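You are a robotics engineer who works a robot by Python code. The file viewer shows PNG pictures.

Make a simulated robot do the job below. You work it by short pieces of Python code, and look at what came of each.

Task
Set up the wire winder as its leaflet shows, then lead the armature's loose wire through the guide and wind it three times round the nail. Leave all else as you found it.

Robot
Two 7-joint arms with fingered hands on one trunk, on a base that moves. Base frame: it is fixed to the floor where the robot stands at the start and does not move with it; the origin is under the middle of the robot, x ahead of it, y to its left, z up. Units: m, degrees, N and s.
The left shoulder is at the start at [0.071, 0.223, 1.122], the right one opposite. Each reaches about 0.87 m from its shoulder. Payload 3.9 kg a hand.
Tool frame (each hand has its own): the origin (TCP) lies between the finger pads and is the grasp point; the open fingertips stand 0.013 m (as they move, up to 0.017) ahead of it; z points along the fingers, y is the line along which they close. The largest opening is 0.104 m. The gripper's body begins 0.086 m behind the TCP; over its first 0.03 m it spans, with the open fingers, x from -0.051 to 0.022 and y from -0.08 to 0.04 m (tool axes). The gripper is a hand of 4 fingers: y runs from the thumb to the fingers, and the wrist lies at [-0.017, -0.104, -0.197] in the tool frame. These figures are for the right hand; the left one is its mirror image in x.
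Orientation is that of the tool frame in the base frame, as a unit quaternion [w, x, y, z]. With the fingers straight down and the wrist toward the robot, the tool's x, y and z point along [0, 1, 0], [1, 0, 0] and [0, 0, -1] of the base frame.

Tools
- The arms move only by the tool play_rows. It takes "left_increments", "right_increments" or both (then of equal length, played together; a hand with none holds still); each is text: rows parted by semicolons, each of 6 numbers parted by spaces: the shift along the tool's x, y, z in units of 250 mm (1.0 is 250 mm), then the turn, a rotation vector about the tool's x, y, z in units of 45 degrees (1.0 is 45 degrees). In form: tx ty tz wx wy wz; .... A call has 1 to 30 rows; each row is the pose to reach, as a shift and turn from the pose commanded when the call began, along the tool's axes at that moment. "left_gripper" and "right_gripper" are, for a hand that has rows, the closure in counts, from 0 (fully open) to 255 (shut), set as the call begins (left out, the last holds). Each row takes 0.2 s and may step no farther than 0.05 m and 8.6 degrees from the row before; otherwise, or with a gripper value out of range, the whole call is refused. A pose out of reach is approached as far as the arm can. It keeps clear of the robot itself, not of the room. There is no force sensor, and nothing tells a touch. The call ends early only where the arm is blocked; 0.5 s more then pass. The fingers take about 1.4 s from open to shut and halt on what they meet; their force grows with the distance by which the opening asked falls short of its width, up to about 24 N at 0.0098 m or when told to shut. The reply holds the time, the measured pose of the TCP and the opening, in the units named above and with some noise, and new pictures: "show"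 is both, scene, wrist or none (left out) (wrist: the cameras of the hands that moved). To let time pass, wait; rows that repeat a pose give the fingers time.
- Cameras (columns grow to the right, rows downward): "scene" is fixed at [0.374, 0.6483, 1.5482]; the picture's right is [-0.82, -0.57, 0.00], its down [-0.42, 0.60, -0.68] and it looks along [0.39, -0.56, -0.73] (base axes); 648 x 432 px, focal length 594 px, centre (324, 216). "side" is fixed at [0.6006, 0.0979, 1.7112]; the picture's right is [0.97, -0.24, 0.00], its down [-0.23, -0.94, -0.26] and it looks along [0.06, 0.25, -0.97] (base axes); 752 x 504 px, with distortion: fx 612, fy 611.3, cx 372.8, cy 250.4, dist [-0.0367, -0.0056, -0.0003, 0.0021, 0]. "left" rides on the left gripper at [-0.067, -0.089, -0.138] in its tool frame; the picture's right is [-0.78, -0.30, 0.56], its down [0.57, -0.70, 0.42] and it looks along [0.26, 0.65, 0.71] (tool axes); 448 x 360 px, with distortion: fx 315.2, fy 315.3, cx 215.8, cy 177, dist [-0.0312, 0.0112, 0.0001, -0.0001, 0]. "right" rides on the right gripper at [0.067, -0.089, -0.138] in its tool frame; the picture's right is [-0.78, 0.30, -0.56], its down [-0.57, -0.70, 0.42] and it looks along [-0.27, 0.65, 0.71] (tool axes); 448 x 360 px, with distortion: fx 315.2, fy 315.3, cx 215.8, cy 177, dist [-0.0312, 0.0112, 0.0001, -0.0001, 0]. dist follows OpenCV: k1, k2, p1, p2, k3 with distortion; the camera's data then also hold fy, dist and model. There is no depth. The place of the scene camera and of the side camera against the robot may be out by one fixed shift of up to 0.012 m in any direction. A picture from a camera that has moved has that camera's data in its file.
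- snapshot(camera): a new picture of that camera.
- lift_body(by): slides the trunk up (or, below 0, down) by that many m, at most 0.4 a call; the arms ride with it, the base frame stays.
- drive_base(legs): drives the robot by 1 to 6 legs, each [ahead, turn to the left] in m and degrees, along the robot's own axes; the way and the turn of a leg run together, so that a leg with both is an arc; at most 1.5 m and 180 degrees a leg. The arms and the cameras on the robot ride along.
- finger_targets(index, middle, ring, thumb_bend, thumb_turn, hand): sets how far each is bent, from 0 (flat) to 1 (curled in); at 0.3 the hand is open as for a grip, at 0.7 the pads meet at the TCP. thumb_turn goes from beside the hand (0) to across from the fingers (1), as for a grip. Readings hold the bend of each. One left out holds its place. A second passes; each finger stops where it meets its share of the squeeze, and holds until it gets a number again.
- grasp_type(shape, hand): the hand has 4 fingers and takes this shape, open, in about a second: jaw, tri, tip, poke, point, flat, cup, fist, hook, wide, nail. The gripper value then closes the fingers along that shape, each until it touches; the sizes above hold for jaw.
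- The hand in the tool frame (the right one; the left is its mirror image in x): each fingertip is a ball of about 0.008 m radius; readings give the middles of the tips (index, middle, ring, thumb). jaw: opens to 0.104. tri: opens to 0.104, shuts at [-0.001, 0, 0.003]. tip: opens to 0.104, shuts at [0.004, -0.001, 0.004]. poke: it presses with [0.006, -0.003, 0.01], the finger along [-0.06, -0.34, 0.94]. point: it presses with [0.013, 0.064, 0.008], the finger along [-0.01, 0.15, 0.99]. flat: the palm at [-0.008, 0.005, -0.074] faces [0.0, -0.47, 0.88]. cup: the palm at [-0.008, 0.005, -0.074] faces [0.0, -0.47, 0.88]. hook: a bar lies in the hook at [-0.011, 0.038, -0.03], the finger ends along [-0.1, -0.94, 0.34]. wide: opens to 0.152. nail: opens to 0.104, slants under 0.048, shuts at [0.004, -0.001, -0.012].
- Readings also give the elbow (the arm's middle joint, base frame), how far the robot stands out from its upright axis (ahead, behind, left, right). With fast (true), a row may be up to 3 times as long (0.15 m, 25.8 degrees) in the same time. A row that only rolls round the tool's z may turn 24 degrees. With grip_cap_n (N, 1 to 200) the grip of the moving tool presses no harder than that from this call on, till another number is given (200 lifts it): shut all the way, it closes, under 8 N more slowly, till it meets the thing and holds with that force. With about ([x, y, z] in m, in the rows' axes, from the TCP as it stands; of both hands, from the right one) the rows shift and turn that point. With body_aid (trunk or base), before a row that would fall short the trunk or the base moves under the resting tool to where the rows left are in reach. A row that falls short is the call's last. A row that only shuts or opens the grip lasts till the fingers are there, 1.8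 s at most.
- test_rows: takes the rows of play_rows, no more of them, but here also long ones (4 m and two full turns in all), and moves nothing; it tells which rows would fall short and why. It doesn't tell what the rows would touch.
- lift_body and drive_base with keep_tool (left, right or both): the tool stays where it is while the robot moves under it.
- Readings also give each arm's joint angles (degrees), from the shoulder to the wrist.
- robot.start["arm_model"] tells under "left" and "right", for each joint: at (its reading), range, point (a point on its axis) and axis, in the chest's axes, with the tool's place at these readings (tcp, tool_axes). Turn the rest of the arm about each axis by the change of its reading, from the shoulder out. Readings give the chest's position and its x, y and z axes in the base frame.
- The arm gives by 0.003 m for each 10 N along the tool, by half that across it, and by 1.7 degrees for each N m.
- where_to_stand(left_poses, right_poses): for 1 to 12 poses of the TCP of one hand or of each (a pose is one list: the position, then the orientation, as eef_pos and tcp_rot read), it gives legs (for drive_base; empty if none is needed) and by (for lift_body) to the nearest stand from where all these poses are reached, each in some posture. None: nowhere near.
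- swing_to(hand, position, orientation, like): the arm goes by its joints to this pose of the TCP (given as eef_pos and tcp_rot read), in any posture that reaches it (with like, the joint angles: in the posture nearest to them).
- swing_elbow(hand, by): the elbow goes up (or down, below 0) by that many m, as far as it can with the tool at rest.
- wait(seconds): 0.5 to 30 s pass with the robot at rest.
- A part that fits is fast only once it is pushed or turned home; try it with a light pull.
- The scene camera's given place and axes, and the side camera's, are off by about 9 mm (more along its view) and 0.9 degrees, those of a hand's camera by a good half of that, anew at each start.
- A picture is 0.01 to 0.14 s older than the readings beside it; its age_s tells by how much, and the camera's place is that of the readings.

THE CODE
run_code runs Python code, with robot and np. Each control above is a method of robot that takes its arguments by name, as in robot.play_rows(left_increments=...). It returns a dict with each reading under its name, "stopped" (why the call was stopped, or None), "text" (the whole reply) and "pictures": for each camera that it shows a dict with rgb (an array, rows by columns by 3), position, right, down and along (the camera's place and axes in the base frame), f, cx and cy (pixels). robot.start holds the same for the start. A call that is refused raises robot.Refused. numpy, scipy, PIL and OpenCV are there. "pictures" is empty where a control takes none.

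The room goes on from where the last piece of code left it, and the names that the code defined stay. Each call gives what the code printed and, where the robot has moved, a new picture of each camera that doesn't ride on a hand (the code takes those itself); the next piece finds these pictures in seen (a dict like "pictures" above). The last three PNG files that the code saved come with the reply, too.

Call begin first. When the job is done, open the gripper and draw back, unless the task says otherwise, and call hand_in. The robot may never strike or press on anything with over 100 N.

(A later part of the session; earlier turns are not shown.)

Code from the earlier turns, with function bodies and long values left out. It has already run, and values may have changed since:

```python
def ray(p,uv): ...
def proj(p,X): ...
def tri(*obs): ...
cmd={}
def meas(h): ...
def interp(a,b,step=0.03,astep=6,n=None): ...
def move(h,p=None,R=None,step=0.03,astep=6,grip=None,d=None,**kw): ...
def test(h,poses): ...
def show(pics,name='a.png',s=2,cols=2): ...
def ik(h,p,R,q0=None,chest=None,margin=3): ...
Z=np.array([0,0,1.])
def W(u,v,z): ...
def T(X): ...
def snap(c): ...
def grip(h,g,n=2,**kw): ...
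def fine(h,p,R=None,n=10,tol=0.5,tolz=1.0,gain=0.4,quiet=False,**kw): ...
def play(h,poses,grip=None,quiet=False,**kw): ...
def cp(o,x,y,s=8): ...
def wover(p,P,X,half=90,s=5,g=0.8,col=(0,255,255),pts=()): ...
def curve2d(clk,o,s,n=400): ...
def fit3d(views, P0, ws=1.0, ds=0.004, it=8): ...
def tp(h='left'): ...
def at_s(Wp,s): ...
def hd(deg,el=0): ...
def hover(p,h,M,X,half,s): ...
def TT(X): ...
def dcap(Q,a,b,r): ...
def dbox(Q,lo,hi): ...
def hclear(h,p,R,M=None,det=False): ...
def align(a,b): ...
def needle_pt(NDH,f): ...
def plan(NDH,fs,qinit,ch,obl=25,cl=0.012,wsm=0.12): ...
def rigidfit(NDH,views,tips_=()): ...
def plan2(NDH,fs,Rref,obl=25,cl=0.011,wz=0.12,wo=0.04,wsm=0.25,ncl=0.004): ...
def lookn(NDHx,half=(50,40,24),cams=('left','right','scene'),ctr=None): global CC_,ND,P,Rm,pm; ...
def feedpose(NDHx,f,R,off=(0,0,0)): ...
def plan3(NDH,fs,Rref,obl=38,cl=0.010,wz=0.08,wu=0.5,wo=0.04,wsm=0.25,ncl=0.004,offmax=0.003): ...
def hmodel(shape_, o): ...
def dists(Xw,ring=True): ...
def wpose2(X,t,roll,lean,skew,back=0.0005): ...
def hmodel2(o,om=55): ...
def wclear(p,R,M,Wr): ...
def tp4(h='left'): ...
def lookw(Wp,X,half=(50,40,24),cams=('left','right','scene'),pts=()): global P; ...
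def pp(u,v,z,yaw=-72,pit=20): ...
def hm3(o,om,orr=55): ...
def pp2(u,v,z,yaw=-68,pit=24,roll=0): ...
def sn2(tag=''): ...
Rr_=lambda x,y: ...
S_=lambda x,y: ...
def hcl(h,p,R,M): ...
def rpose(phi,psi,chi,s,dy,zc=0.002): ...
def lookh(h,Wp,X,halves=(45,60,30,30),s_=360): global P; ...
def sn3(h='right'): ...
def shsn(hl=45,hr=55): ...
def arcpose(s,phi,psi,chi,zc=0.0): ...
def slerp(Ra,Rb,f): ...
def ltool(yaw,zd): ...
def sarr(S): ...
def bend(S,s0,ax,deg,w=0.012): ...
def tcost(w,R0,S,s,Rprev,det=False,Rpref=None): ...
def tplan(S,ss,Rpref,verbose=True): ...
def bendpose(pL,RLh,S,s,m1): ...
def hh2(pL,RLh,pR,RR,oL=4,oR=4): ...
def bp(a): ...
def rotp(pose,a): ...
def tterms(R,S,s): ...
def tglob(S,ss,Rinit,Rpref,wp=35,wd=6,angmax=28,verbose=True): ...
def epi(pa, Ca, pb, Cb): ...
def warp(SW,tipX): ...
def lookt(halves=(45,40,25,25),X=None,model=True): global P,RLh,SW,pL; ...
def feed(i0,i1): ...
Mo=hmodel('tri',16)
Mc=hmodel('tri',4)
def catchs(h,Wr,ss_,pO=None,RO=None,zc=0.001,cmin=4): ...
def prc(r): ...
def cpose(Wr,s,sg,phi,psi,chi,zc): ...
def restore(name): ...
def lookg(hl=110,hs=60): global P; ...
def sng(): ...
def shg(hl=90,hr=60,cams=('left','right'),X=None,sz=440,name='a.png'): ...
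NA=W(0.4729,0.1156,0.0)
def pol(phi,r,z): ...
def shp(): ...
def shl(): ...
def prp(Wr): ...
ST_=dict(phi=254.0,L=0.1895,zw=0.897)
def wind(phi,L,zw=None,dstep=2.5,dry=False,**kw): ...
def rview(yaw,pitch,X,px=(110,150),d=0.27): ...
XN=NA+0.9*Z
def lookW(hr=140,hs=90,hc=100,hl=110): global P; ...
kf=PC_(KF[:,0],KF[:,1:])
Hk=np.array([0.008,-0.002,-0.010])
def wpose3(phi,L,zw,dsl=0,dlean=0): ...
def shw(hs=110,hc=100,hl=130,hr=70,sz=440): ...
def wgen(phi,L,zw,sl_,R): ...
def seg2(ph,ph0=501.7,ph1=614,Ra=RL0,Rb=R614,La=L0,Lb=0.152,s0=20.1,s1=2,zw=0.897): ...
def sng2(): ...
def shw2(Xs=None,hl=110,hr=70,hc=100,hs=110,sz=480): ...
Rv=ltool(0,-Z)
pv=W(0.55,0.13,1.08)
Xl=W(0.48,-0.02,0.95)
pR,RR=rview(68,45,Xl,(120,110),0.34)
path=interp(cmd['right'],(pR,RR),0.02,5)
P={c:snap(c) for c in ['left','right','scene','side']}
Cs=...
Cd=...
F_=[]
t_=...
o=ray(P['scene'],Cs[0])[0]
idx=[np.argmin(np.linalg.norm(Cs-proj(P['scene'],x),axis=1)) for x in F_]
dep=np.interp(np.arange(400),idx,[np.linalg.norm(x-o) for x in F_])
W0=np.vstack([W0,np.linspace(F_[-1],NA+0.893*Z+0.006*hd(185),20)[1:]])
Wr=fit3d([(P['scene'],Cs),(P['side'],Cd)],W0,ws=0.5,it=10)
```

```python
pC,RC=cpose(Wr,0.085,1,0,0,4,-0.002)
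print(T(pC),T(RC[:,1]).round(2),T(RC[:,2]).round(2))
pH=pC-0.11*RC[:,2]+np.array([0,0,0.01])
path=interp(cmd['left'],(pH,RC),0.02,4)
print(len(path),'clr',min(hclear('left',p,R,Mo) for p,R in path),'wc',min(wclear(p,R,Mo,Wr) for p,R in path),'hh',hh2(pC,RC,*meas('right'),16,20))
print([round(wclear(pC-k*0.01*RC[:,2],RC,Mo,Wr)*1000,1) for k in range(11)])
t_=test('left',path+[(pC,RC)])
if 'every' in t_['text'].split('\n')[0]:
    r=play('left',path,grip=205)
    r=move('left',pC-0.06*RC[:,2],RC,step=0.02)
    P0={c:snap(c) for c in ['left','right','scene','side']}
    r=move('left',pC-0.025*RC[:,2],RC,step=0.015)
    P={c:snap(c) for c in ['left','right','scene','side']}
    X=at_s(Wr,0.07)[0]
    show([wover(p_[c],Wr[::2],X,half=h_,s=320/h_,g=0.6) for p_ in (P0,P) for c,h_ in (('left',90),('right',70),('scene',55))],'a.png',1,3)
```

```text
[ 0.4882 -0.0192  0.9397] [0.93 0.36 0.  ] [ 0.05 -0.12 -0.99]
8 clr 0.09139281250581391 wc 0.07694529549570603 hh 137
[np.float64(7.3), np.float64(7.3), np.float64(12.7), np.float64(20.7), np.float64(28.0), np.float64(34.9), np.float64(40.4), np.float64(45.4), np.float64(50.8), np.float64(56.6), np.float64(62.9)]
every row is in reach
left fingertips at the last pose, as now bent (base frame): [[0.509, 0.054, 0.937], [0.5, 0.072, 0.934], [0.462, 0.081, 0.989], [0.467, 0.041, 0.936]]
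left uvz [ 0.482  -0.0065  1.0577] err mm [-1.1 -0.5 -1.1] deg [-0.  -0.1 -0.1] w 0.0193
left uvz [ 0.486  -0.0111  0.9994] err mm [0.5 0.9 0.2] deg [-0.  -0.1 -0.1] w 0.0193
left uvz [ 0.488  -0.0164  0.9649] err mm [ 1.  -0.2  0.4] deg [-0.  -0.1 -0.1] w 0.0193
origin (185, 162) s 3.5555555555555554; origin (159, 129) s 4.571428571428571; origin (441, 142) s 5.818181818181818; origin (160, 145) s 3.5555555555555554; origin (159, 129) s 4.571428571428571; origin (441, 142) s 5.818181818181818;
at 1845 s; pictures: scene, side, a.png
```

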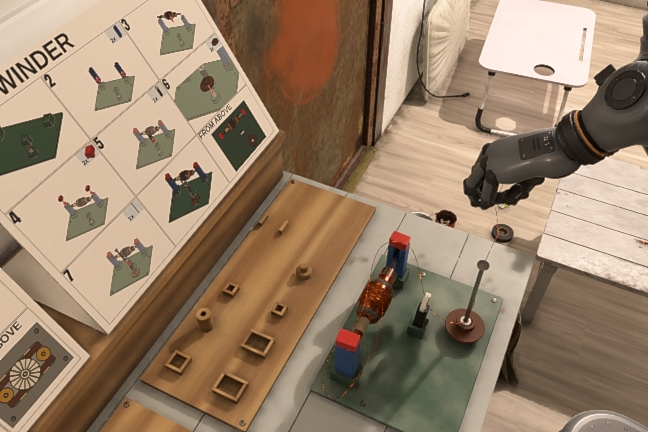

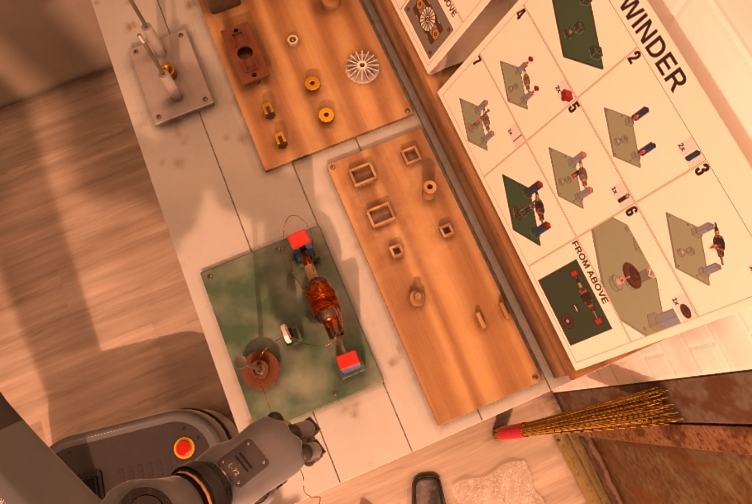

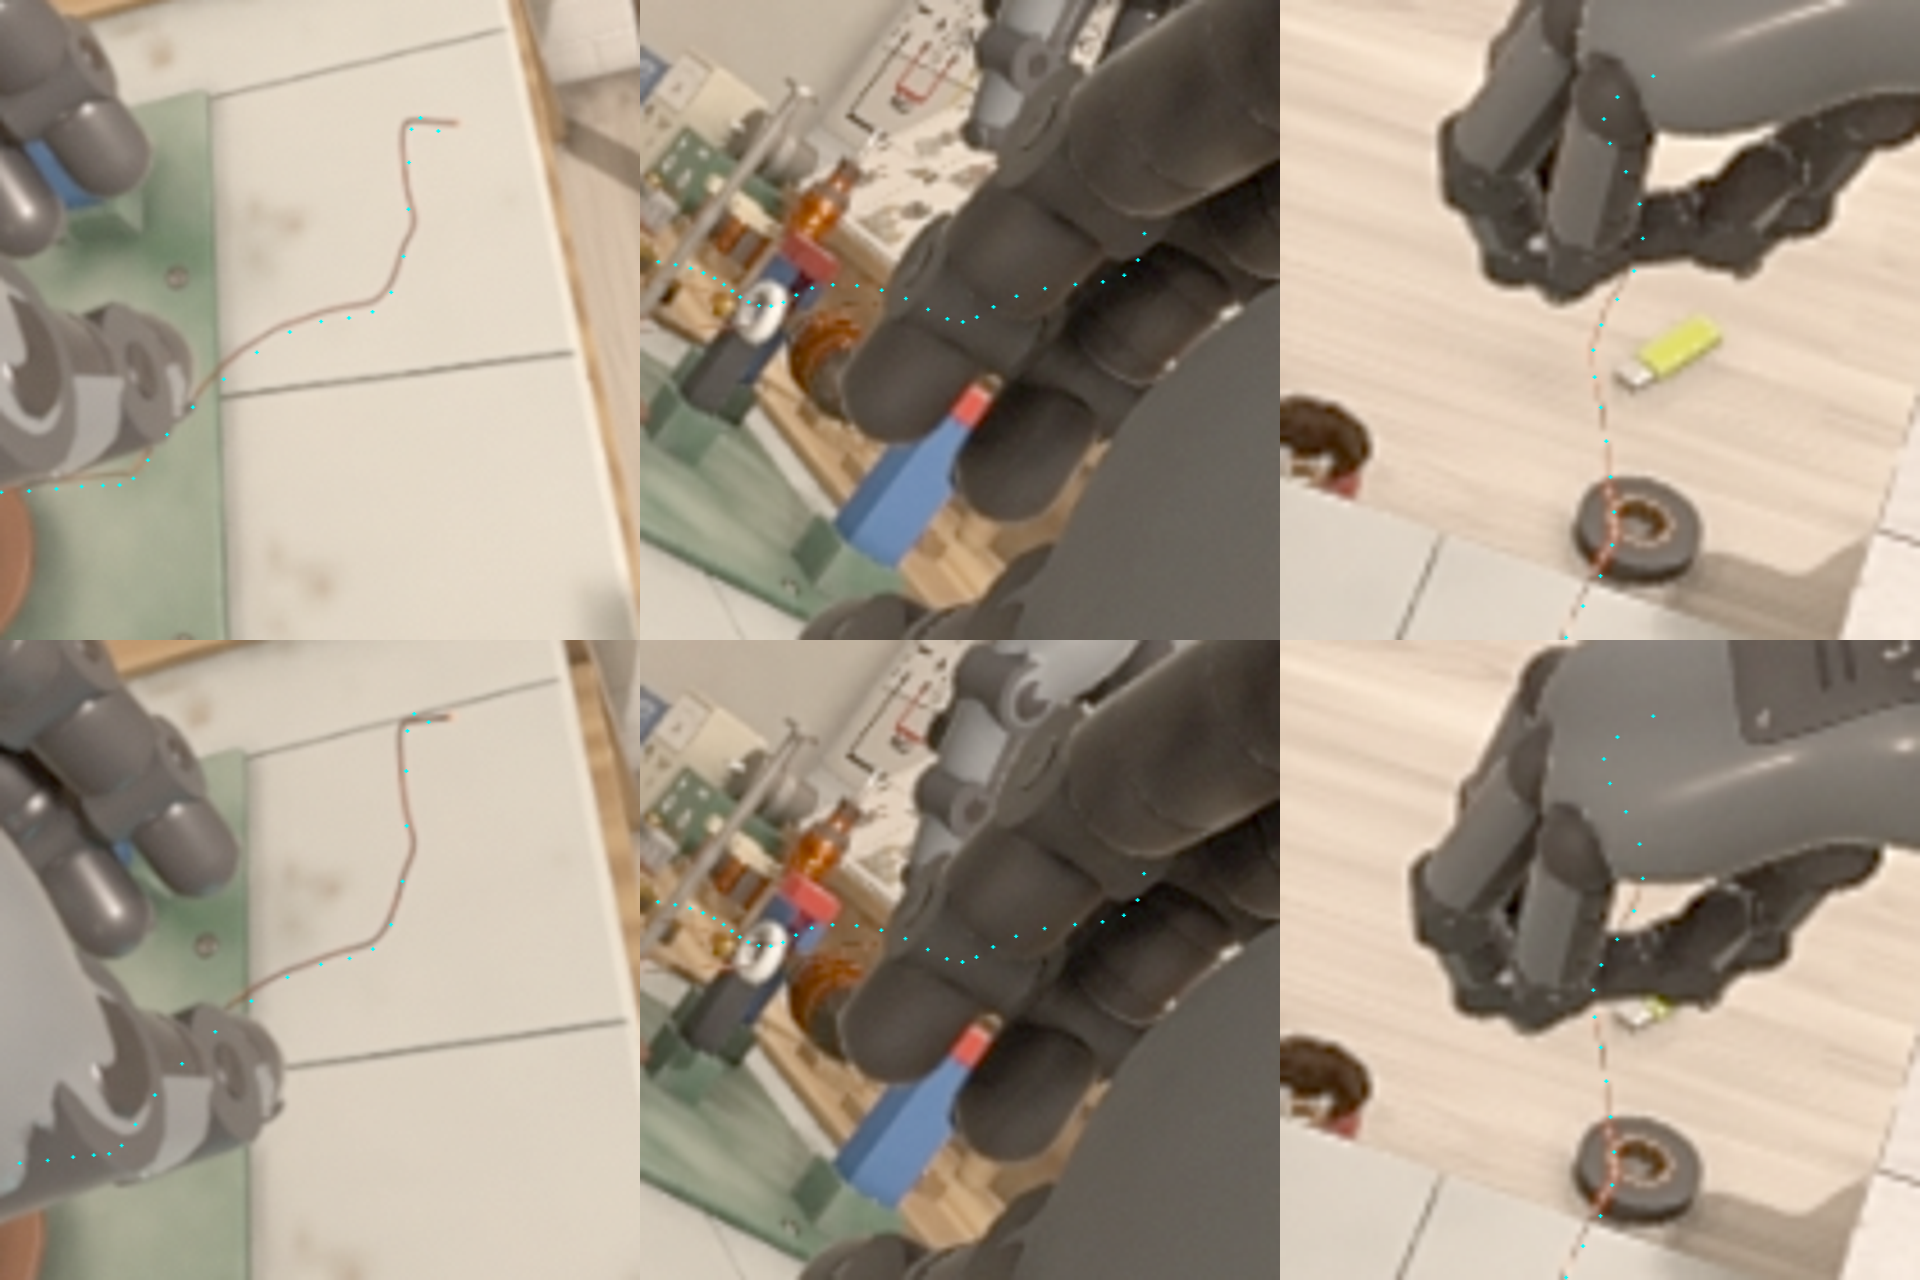

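```python
r=move('left',pC-0.01*RC[:,2],RC,step=0.01)
r=fine('left',pC,RC,step=0.005)
P0={c:snap(c) for c in ['left','scene']}
print(grip('left',238,2,grip_cap_n=6)[0],tp())
print(grip('left',255,3)[0],tp())
P1={c:snap(c) for c in ['left','scene']}
pL,RL0=cmd['left']; zw=0.893
L0=np.linalg.norm(pL+RL0@Hk-(NA+zw*Z)); d_=T(pL)-T(NA+zw*Z); ph0=np.degrees(np.arctan2(d_[1],d_[0]))%360+360; s0=np.degrees(np.arctan2(d_[2],np.hypot(*d_[:2]))); print(L0,ph0,s0,wgen(ph0,L0,zw,s0,RL0)[2])
Rb=wpose3(682,0.14,zw,dsl=9)[1]; sb=kf(322)[1]+9
kw2=dict(ph0=ph0,ph1=682,Ra=RL0,Rb=Rb,La=L0,Lb=L0-0.004,s0=s0,s1=sb,zw=zw)
phs=np.linspace(ph0,682,21); path=[seg2(ph,**kw2)[:2] for ph in phs[1:]]
for ph in phs[::4]: print(round(ph),seg2(ph,**kw2)[2],round(hclear('left',*seg2(ph,**kw2)[:2],Mc)*1000),hh2(*seg2(ph,**kw2)[:2],*meas('right'),4,20))
r=play('left',path[:8]); print(tp())
P={c:snap(c) for c in ['left','scene']}
show([wover(p_[c],None,X,half=h_,s=320/h_,g=0.6) for c,h_,X in (('left',90,(240,205)),('scene',70,W(0.5,0.02,0.94))) for p_ in (P0,P1,P)],'a.png',1,3)
```

```text
left uvz [ 0.488  -0.0179  0.9491] err mm [ 0.3  0.  -0.5] deg [-0.  -0.1 -0.1] w 0.0193
left uvz [ 0.4887 -0.019   0.94  ] off [0.4 0.1 0.3] [ 0.07 -0.13  0.27] w 0.0193 it 7
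0.0051 [[-7.8, 11.1, 4.5], [12.2, 11.2, 4.3], [0.0, -11.6, 3.3]]
0.0 [[-7.3, 3.8, 4.1], [10.6, 4.1, 3.4], [0.3, -4.4, 2.2]]
0.13876897141483366 636.5548691871719 19.1978754789624 {'al': 76, 'gam': 78, 'r': 135, 'z': 0.94}
637 {'al': 76, 'gam': 78, 'r': 135, 'z': 0.94} 70 140
646 {'al': 82, 'gam': 74, 'r': 131, 'z': 0.947} 72 153
655 {'al': 88, 'gam': 69, 'r': 127, 'z': 0.953} 63 170
664 {'al': 94, 'gam': 65, 'r': 122, 'z': 0.959} 54 188
673 {'al': 101, 'gam': 61, 'r': 118, 'z': 0.963} 46 207
682 {'al': 108, 'gam': 60, 'r': 117, 'z': 0.963} 35 222
left uvz [0.5247 0.0003 0.9529] err mm [-1.3  0.1  0. ] deg [ 0.1  0.1 -0.3] w 0.0
[[-7.3, 3.8, 4.1], [10.6, 4.1, 3.4], [-0.1, -4.1, 1.8]]
origin (150, 115) s 3.5555555555555554; origin (150, 115) s 3.5555555555555554; origin (150, 115) s 3.5555555555555554; origin (408, 153) s 4.571428571428571; origin (408, 153) s 4.571428571428571; origin (408, 153) s 4.571428571428571;
at 1854 s; pictures: scene, side, a.png
```

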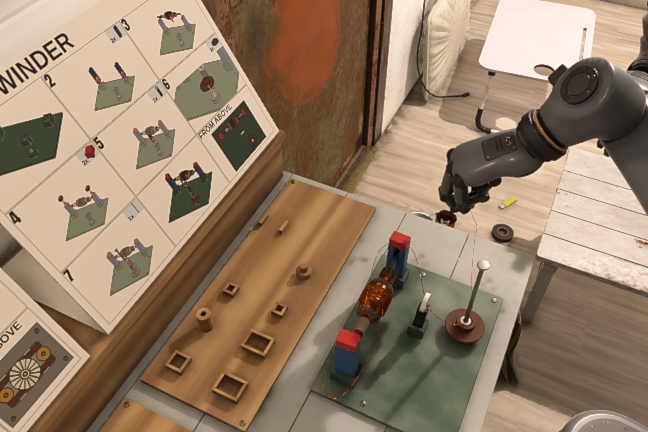

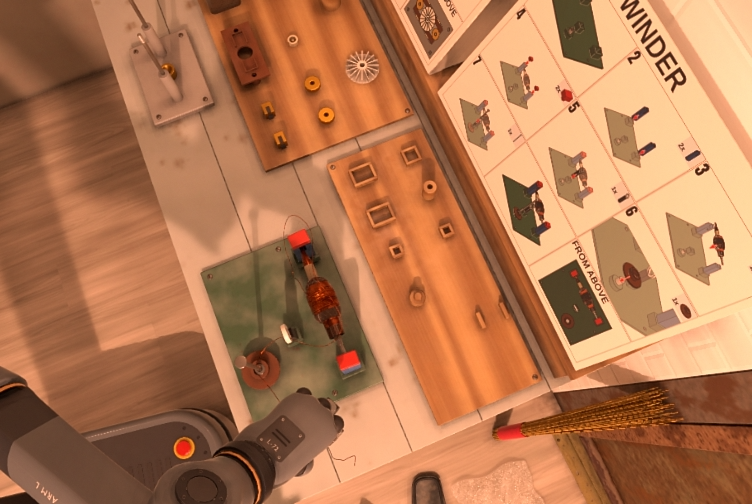

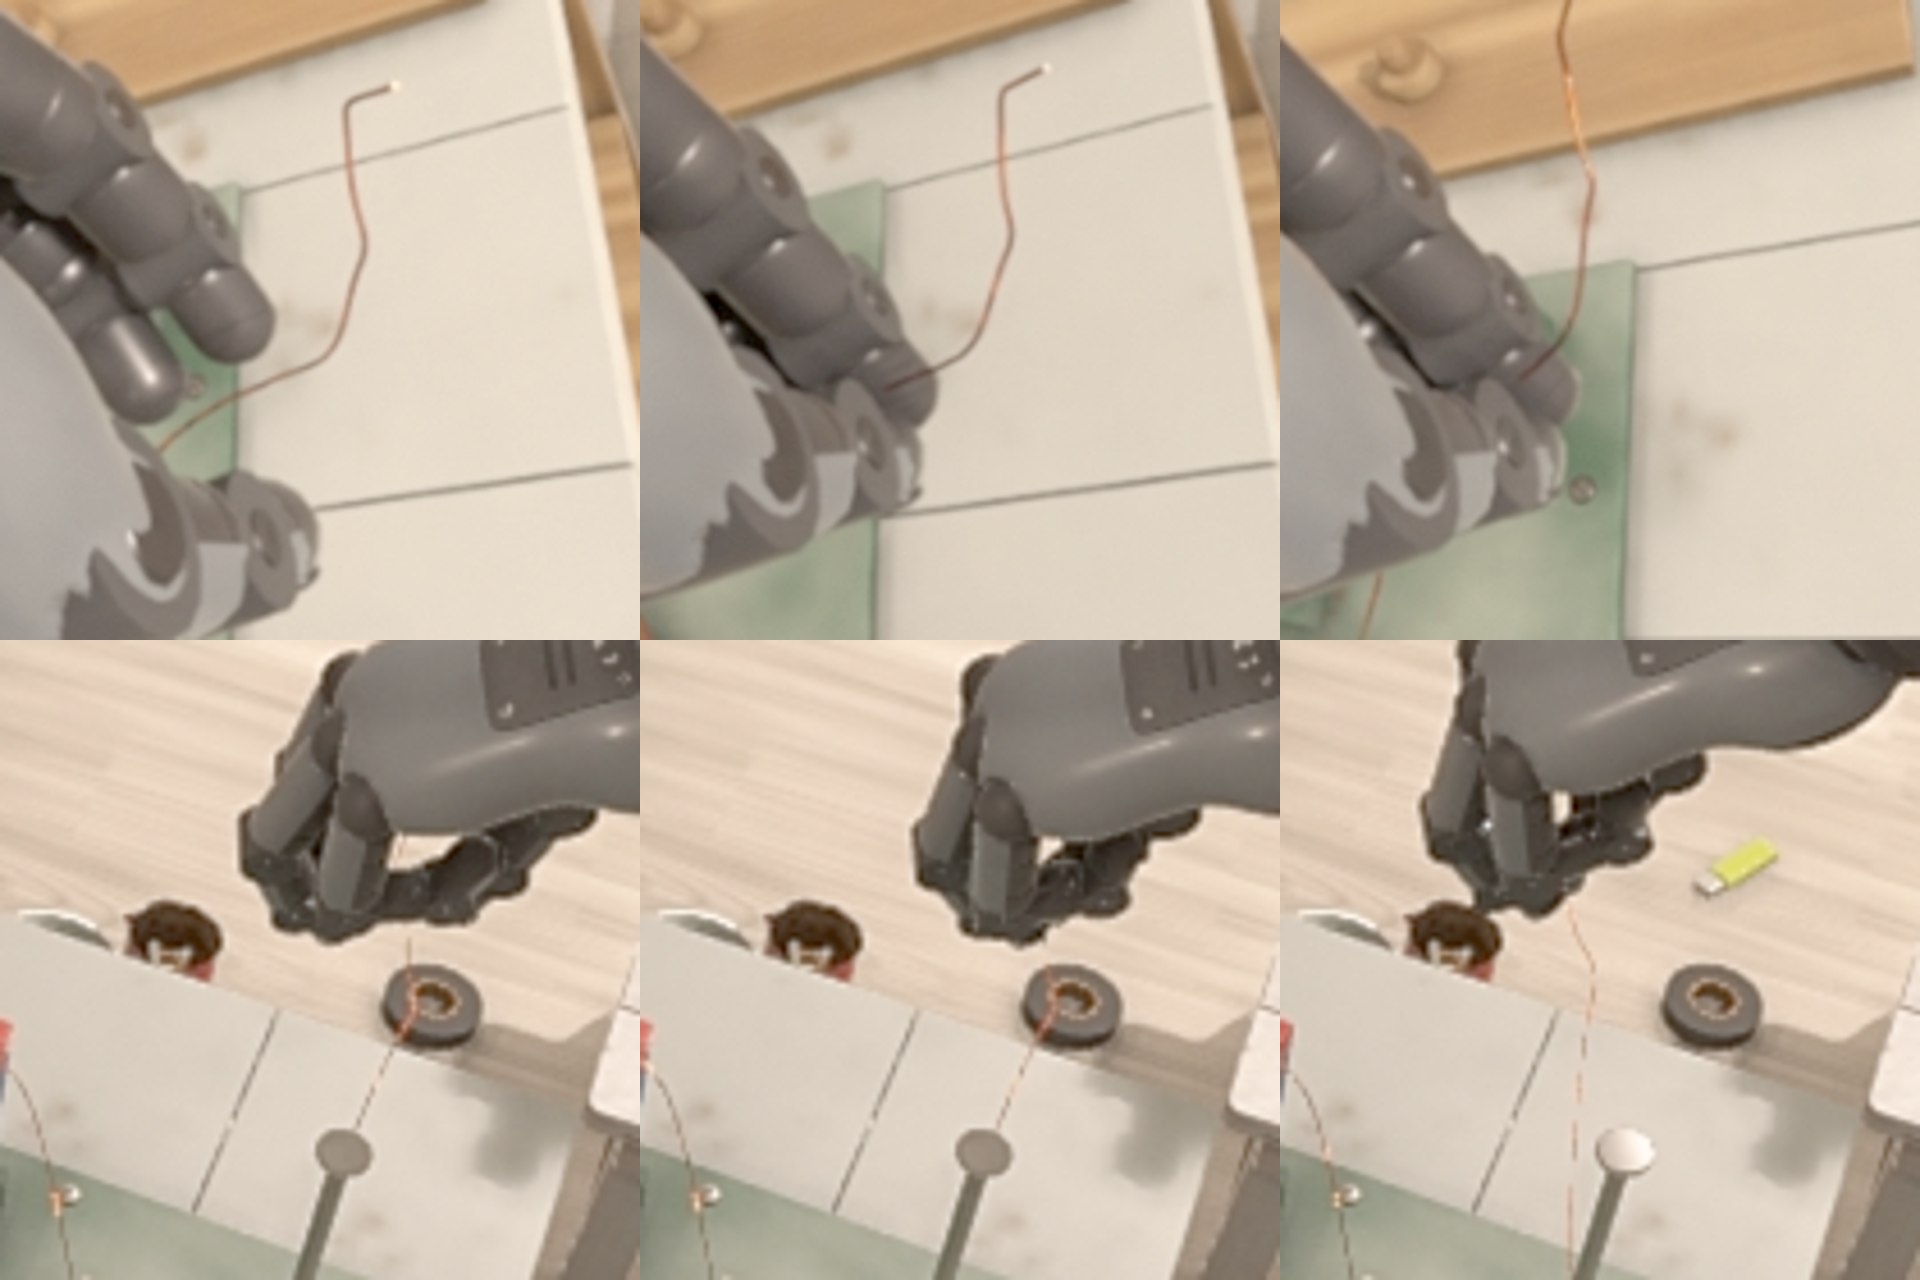

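```python
SN=[]
r=play('left',path[8:]); print(tp()); sng2()
ST_.update(phi=682,L=L0-0.004,zw=zw)
for ph,L,z_ in ((702,0.133,0.896),(720,0.132,0.898)):
    if not wind(ph,L,z_,dsl=9): break
    sng2()
shw2()
```

```text
left uvz [0.5664 0.0443 0.9621] err mm [ 1.3  0.7 -0.6] deg [ 0.2 -0.1 -0.3] w 0.0
[[-7.3, 3.8, 4.1], [10.7, 3.0, 2.5], [-0.1, -4.1, 1.8]]
702 {'al': 118, 'gam': 47, 'r': 103, 'z': 0.978} clr 35 hh 229 [[-7.3, 3.8, 4.1], [11.1, 3.5, 2.2], [-0.1, -4.1, 1.8]] [  18.   12.  -35.   90.  -15. -100.   85.]
720 {'al': 130, 'gam': 41, 'r': 99, 'z': 0.98} clr 44 hh 275 [[-7.3, 3.8, 4.1], [11.2, 2.9, 3.7], [-0.1, -4.1, 1.8]] [  20.   12.  -30.   88.  -11. -105.   84.]
origin (98, 113) s 3.4285714285714284; origin (130, 115) s 2.1818181818181817; origin (361, 164) s 2.4; origin (165, 266) s 2.1818181818181817; origin (98, 113) s 3.4285714285714284; origin (130, 115) s 2.1818181818181817; origin (361, 164) s 2.4; origin (165, 266) s 2.1818181818181817; origin (98, 113) s 3.4285714285714284; origin (130, 115) s 2.1818181818181817; origin (361, 164) s 2.4; origin (165, 266) s 2.1818181818181817;
at 1861 s; pictures: scene, side, a.png
```

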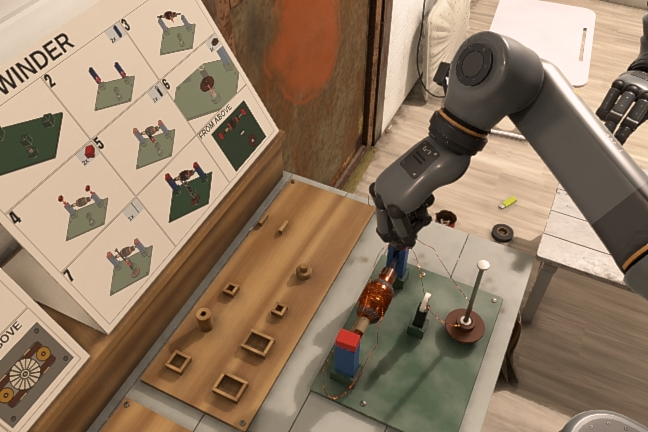

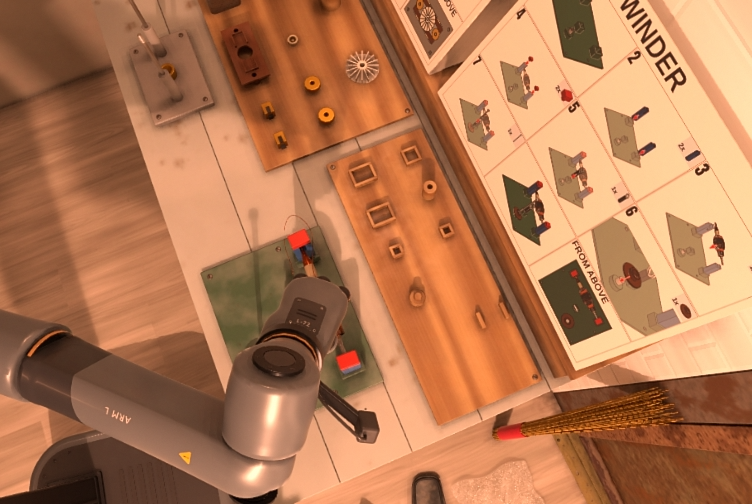

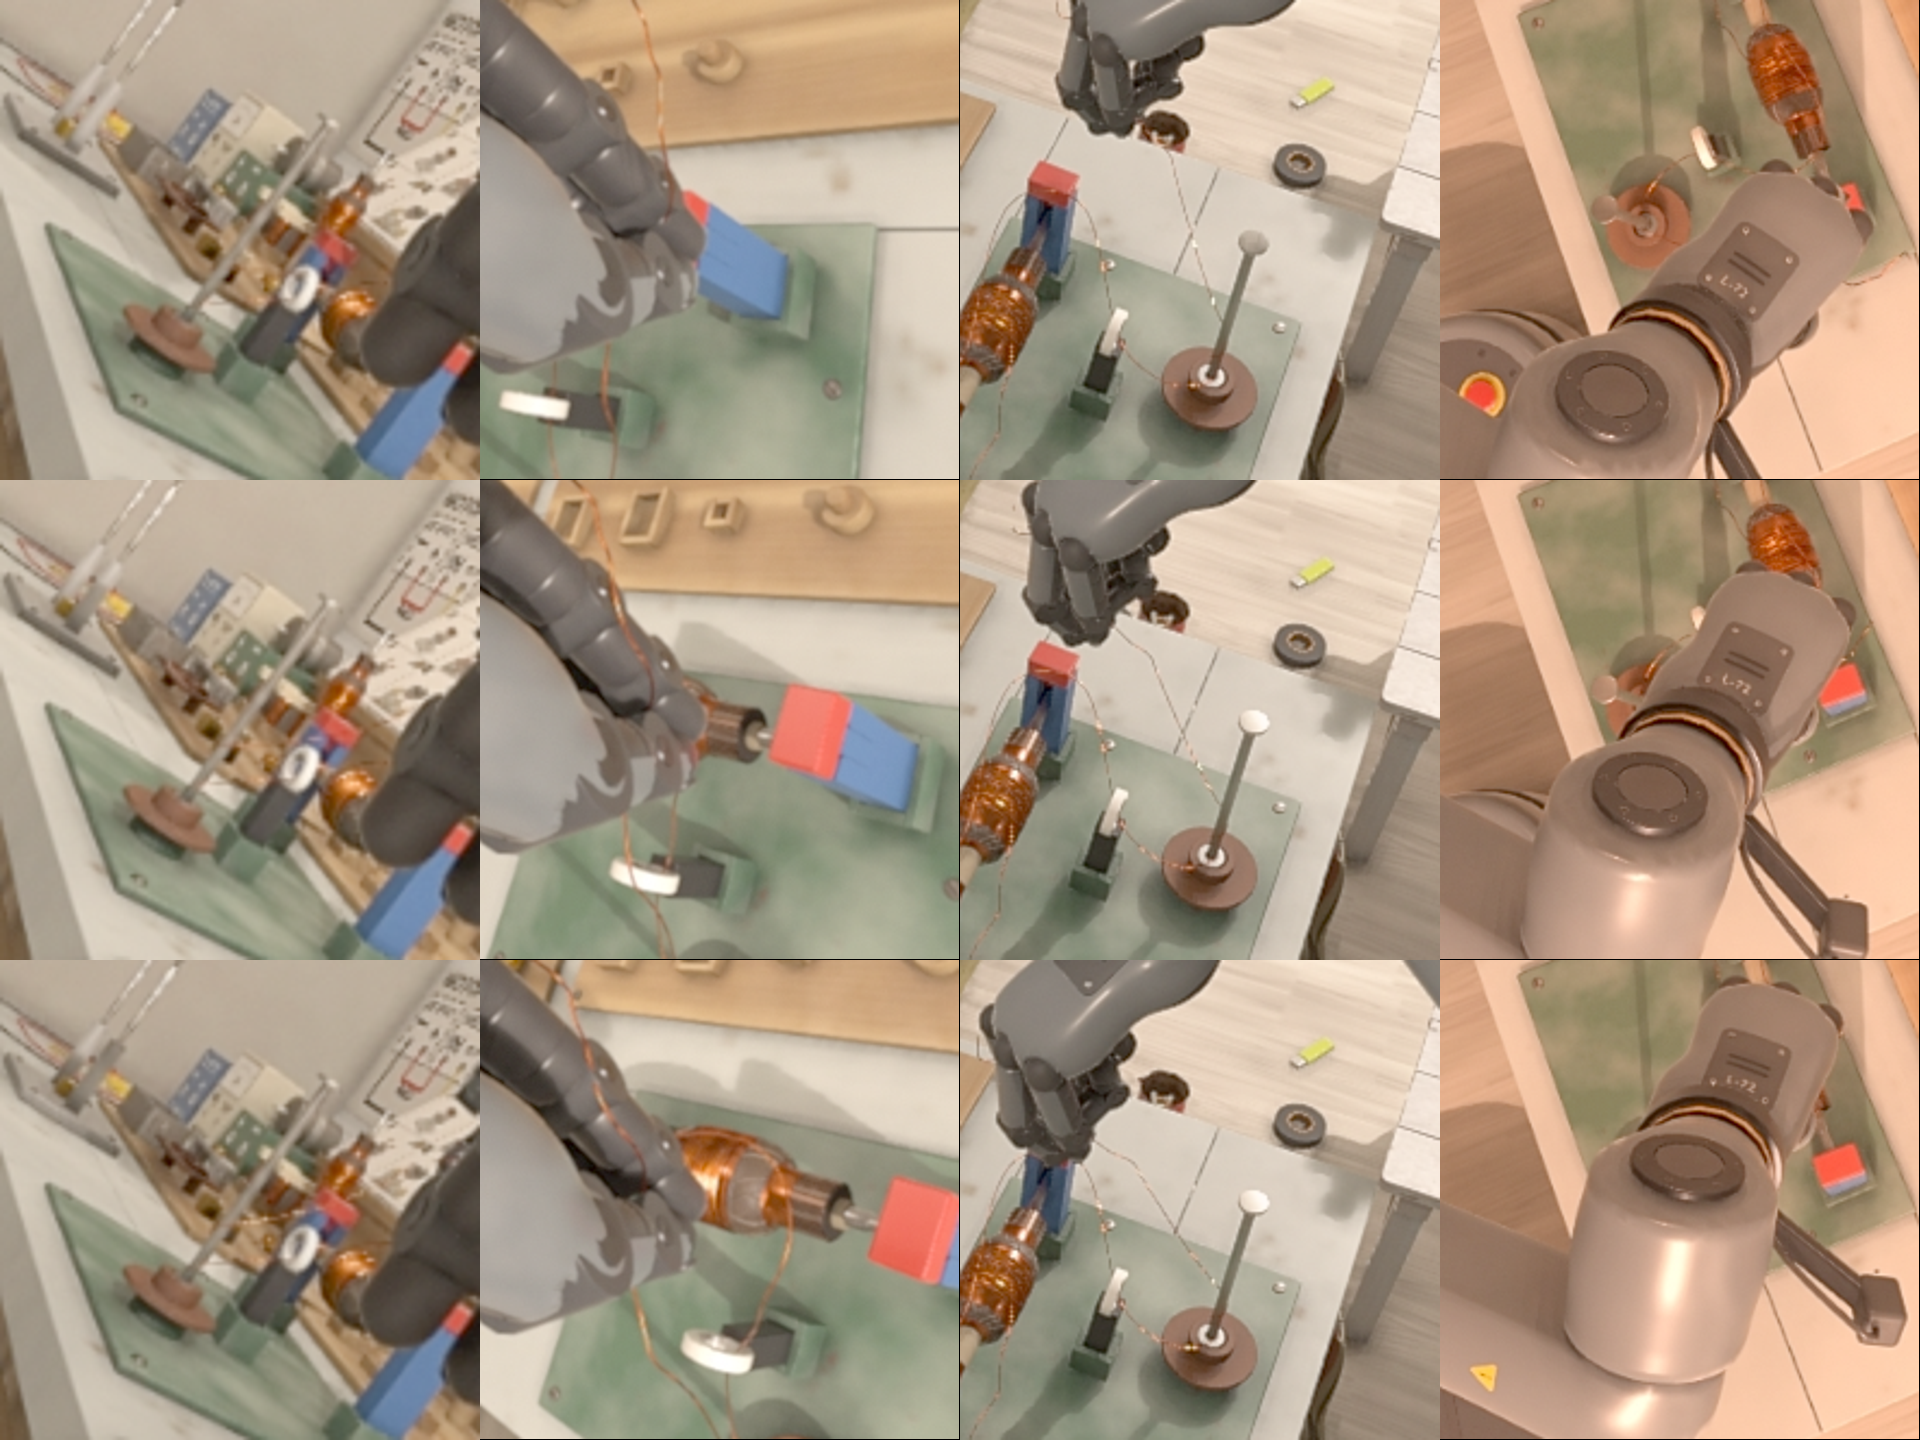

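```python
SN=[]
ok=wind(738,0.131,0.900,dsl=9)
if ok:
    pO,RO=rview(60,45,XN,(90,150),0.27)
    path=interp(cmd['right'],(pO,RO),0.025,5); t_=test('right',path); c_=min(hclear('right',p,R,Mo) for p,R in path); h_=min(hh2(*meas('left'),p,R,4,20) for p,R in path); print(T(pO),c_,h_)
    if 'every' in t_['text'].split('\n')[0] and c_>0.02 and h_>40: play('right',path)
    sng2()
    if wind(756,0.130,0.902,dsl=9): sng2()
shw2(hr=100)
```

```text
738 {'al': 146, 'gam': 34, 'r': 96, 'z': 0.981} clr 55 hh 315 [[-7.3, 3.8, 4.1], [11.2, 2.9, 3.7], [-0.1, -4.1, 1.8]] [  19.   14.  -23.   90.   -5. -107.   80.]
every row is in reach
right fingertips at the last pose, as now bent (base frame): [[0.495, 0.074, 0.929], [0.513, 0.067, 0.929], [0.509, 0.005, 0.952], [0.493, 0.046, 0.903]]
[ 0.499  -0.0184  0.9198] 0.0735713579440122 130
right uvz [ 0.5001 -0.016   0.9205] err mm [1.1 2.4 0.7] deg [-0.2 -0.  -0.1] w 0.0194
756 {'al': 167, 'gam': 27, 'r': 95, 'z': 0.979} clr 61 hh 130 [[-7.3, 3.8, 4.1], [11.2, 2.9, 3.7], [-0.1, -4.1, 1.8]] [  14.   15.  -15.   95.    3. -106.   72.]
origin (-5, 53) s 2.4; origin (130, 115) s 2.1818181818181817; origin (361, 164) s 2.4; origin (165, 266) s 2.1818181818181817; origin (-5, 53) s 2.4; origin (130, 115) s 2.1818181818181817; origin (361, 164) s 2.4; origin (165, 266) s 2.1818181818181817;
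at 1868 s; pictures: scene, side, a.png
```

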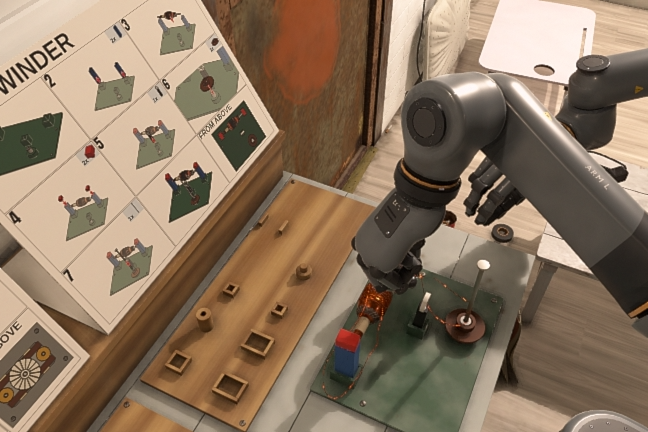

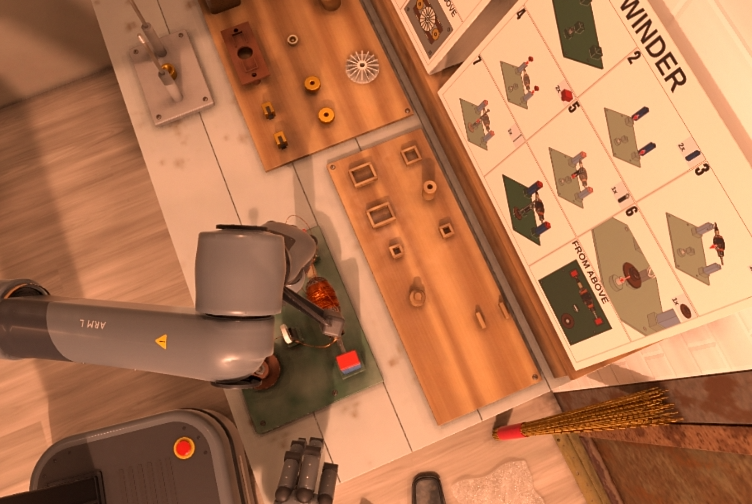

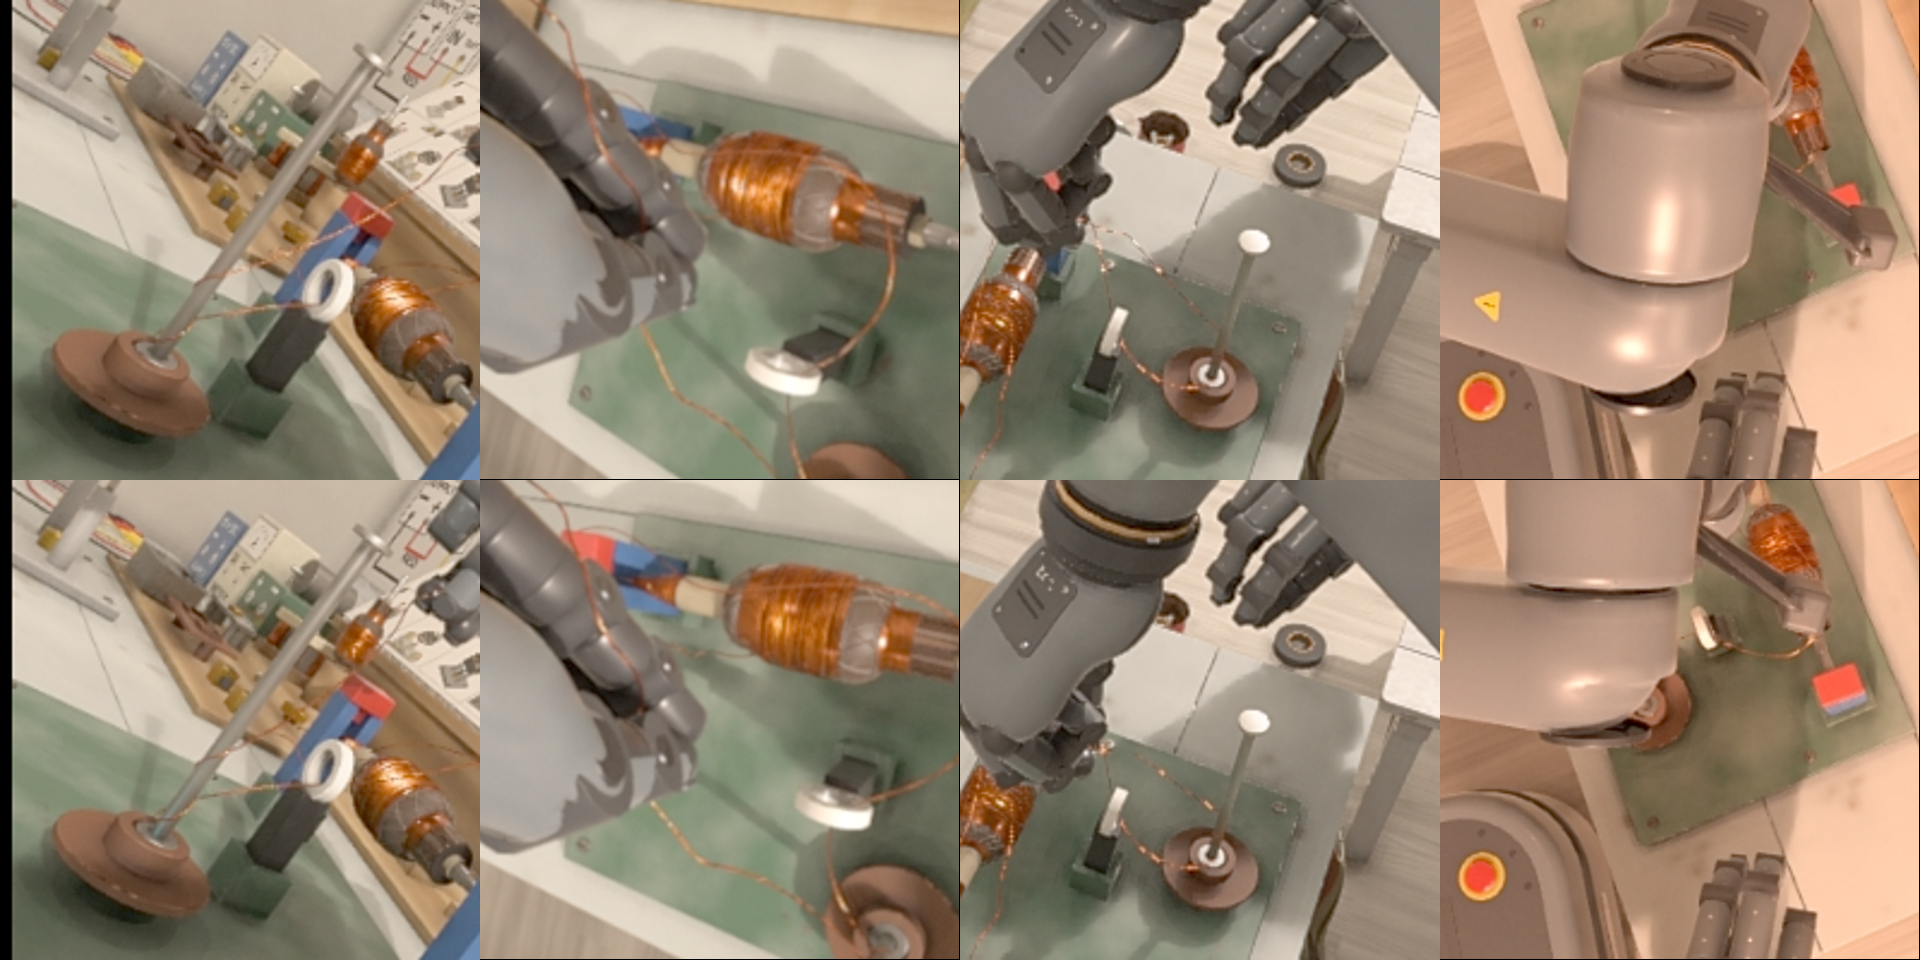

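```python
P0=SN[-1]
SN=[]
for ph,L,z_ in ((778,0.128,0.902),(800,0.126,0.902),(822,0.124,0.902)):
    if not wind(ph,L,z_,dsl=9 if ph<810 else 8): break
    sng2()
shw2(hr=100)
show([wover(p_['right'],None,NA+0.885*Z,half=40,s=8,g=0.6,pts=[NA+z_*Z+0.012*hd(170) for z_ in (0.86,0.87,0.88,0.89,0.90)]) for p_ in (P0,SN[1],SN[-1])],'b.png',1,3)
```

```text
778 {'al': 197, 'gam': 21, 'r': 93, 'z': 0.975} clr 55 hh 158 [[-7.3, 3.8, 4.1], [11.2, 2.9, 3.7], [-0.1, -4.1, 1.8]] [  2.  16.  -6. 107.  15. -96.  62.]
800 {'al': 232, 'gam': 18, 'r': 93, 'z': 0.97} clr 55 hh 175 [[-7.3, 3.8, 4.1], [11.2, 2.9, 3.7], [-0.1, -4.1, 1.8]] [-15.  14.   1. 118.  25. -75.  47.]
822 {'al': 270, 'gam': 19, 'r': 93, 'z': 0.963} clr 67 hh 183 [[-7.3, 3.8, 4.1], [11.2, 2.9, 3.7], [-0.1, -4.1, 1.8]] [-32.  13.   1. 124.  37. -46.  23.]
origin (-4, 53) s 2.4; origin (130, 115) s 2.1818181818181817; origin (361, 164) s 2.4; origin (165, 266) s 2.1818181818181817; origin (-4, 53) s 2.4; origin (130, 115) s 2.1818181818181817; origin (361, 164) s 2.4; origin (165, 266) s 2.1818181818181817; origin (-4, 53) s 2.4; origin (130, 115) s 2.1818181818181817; origin (361, 164) s 2.4; origin (165, 266) s 2.1818181818181817; 
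origin (45, 128) s 8; origin (45, 128) s 8; origin (45, 128) s 8;
at 1874 s; pictures: scene, side, a.png, b.png
```

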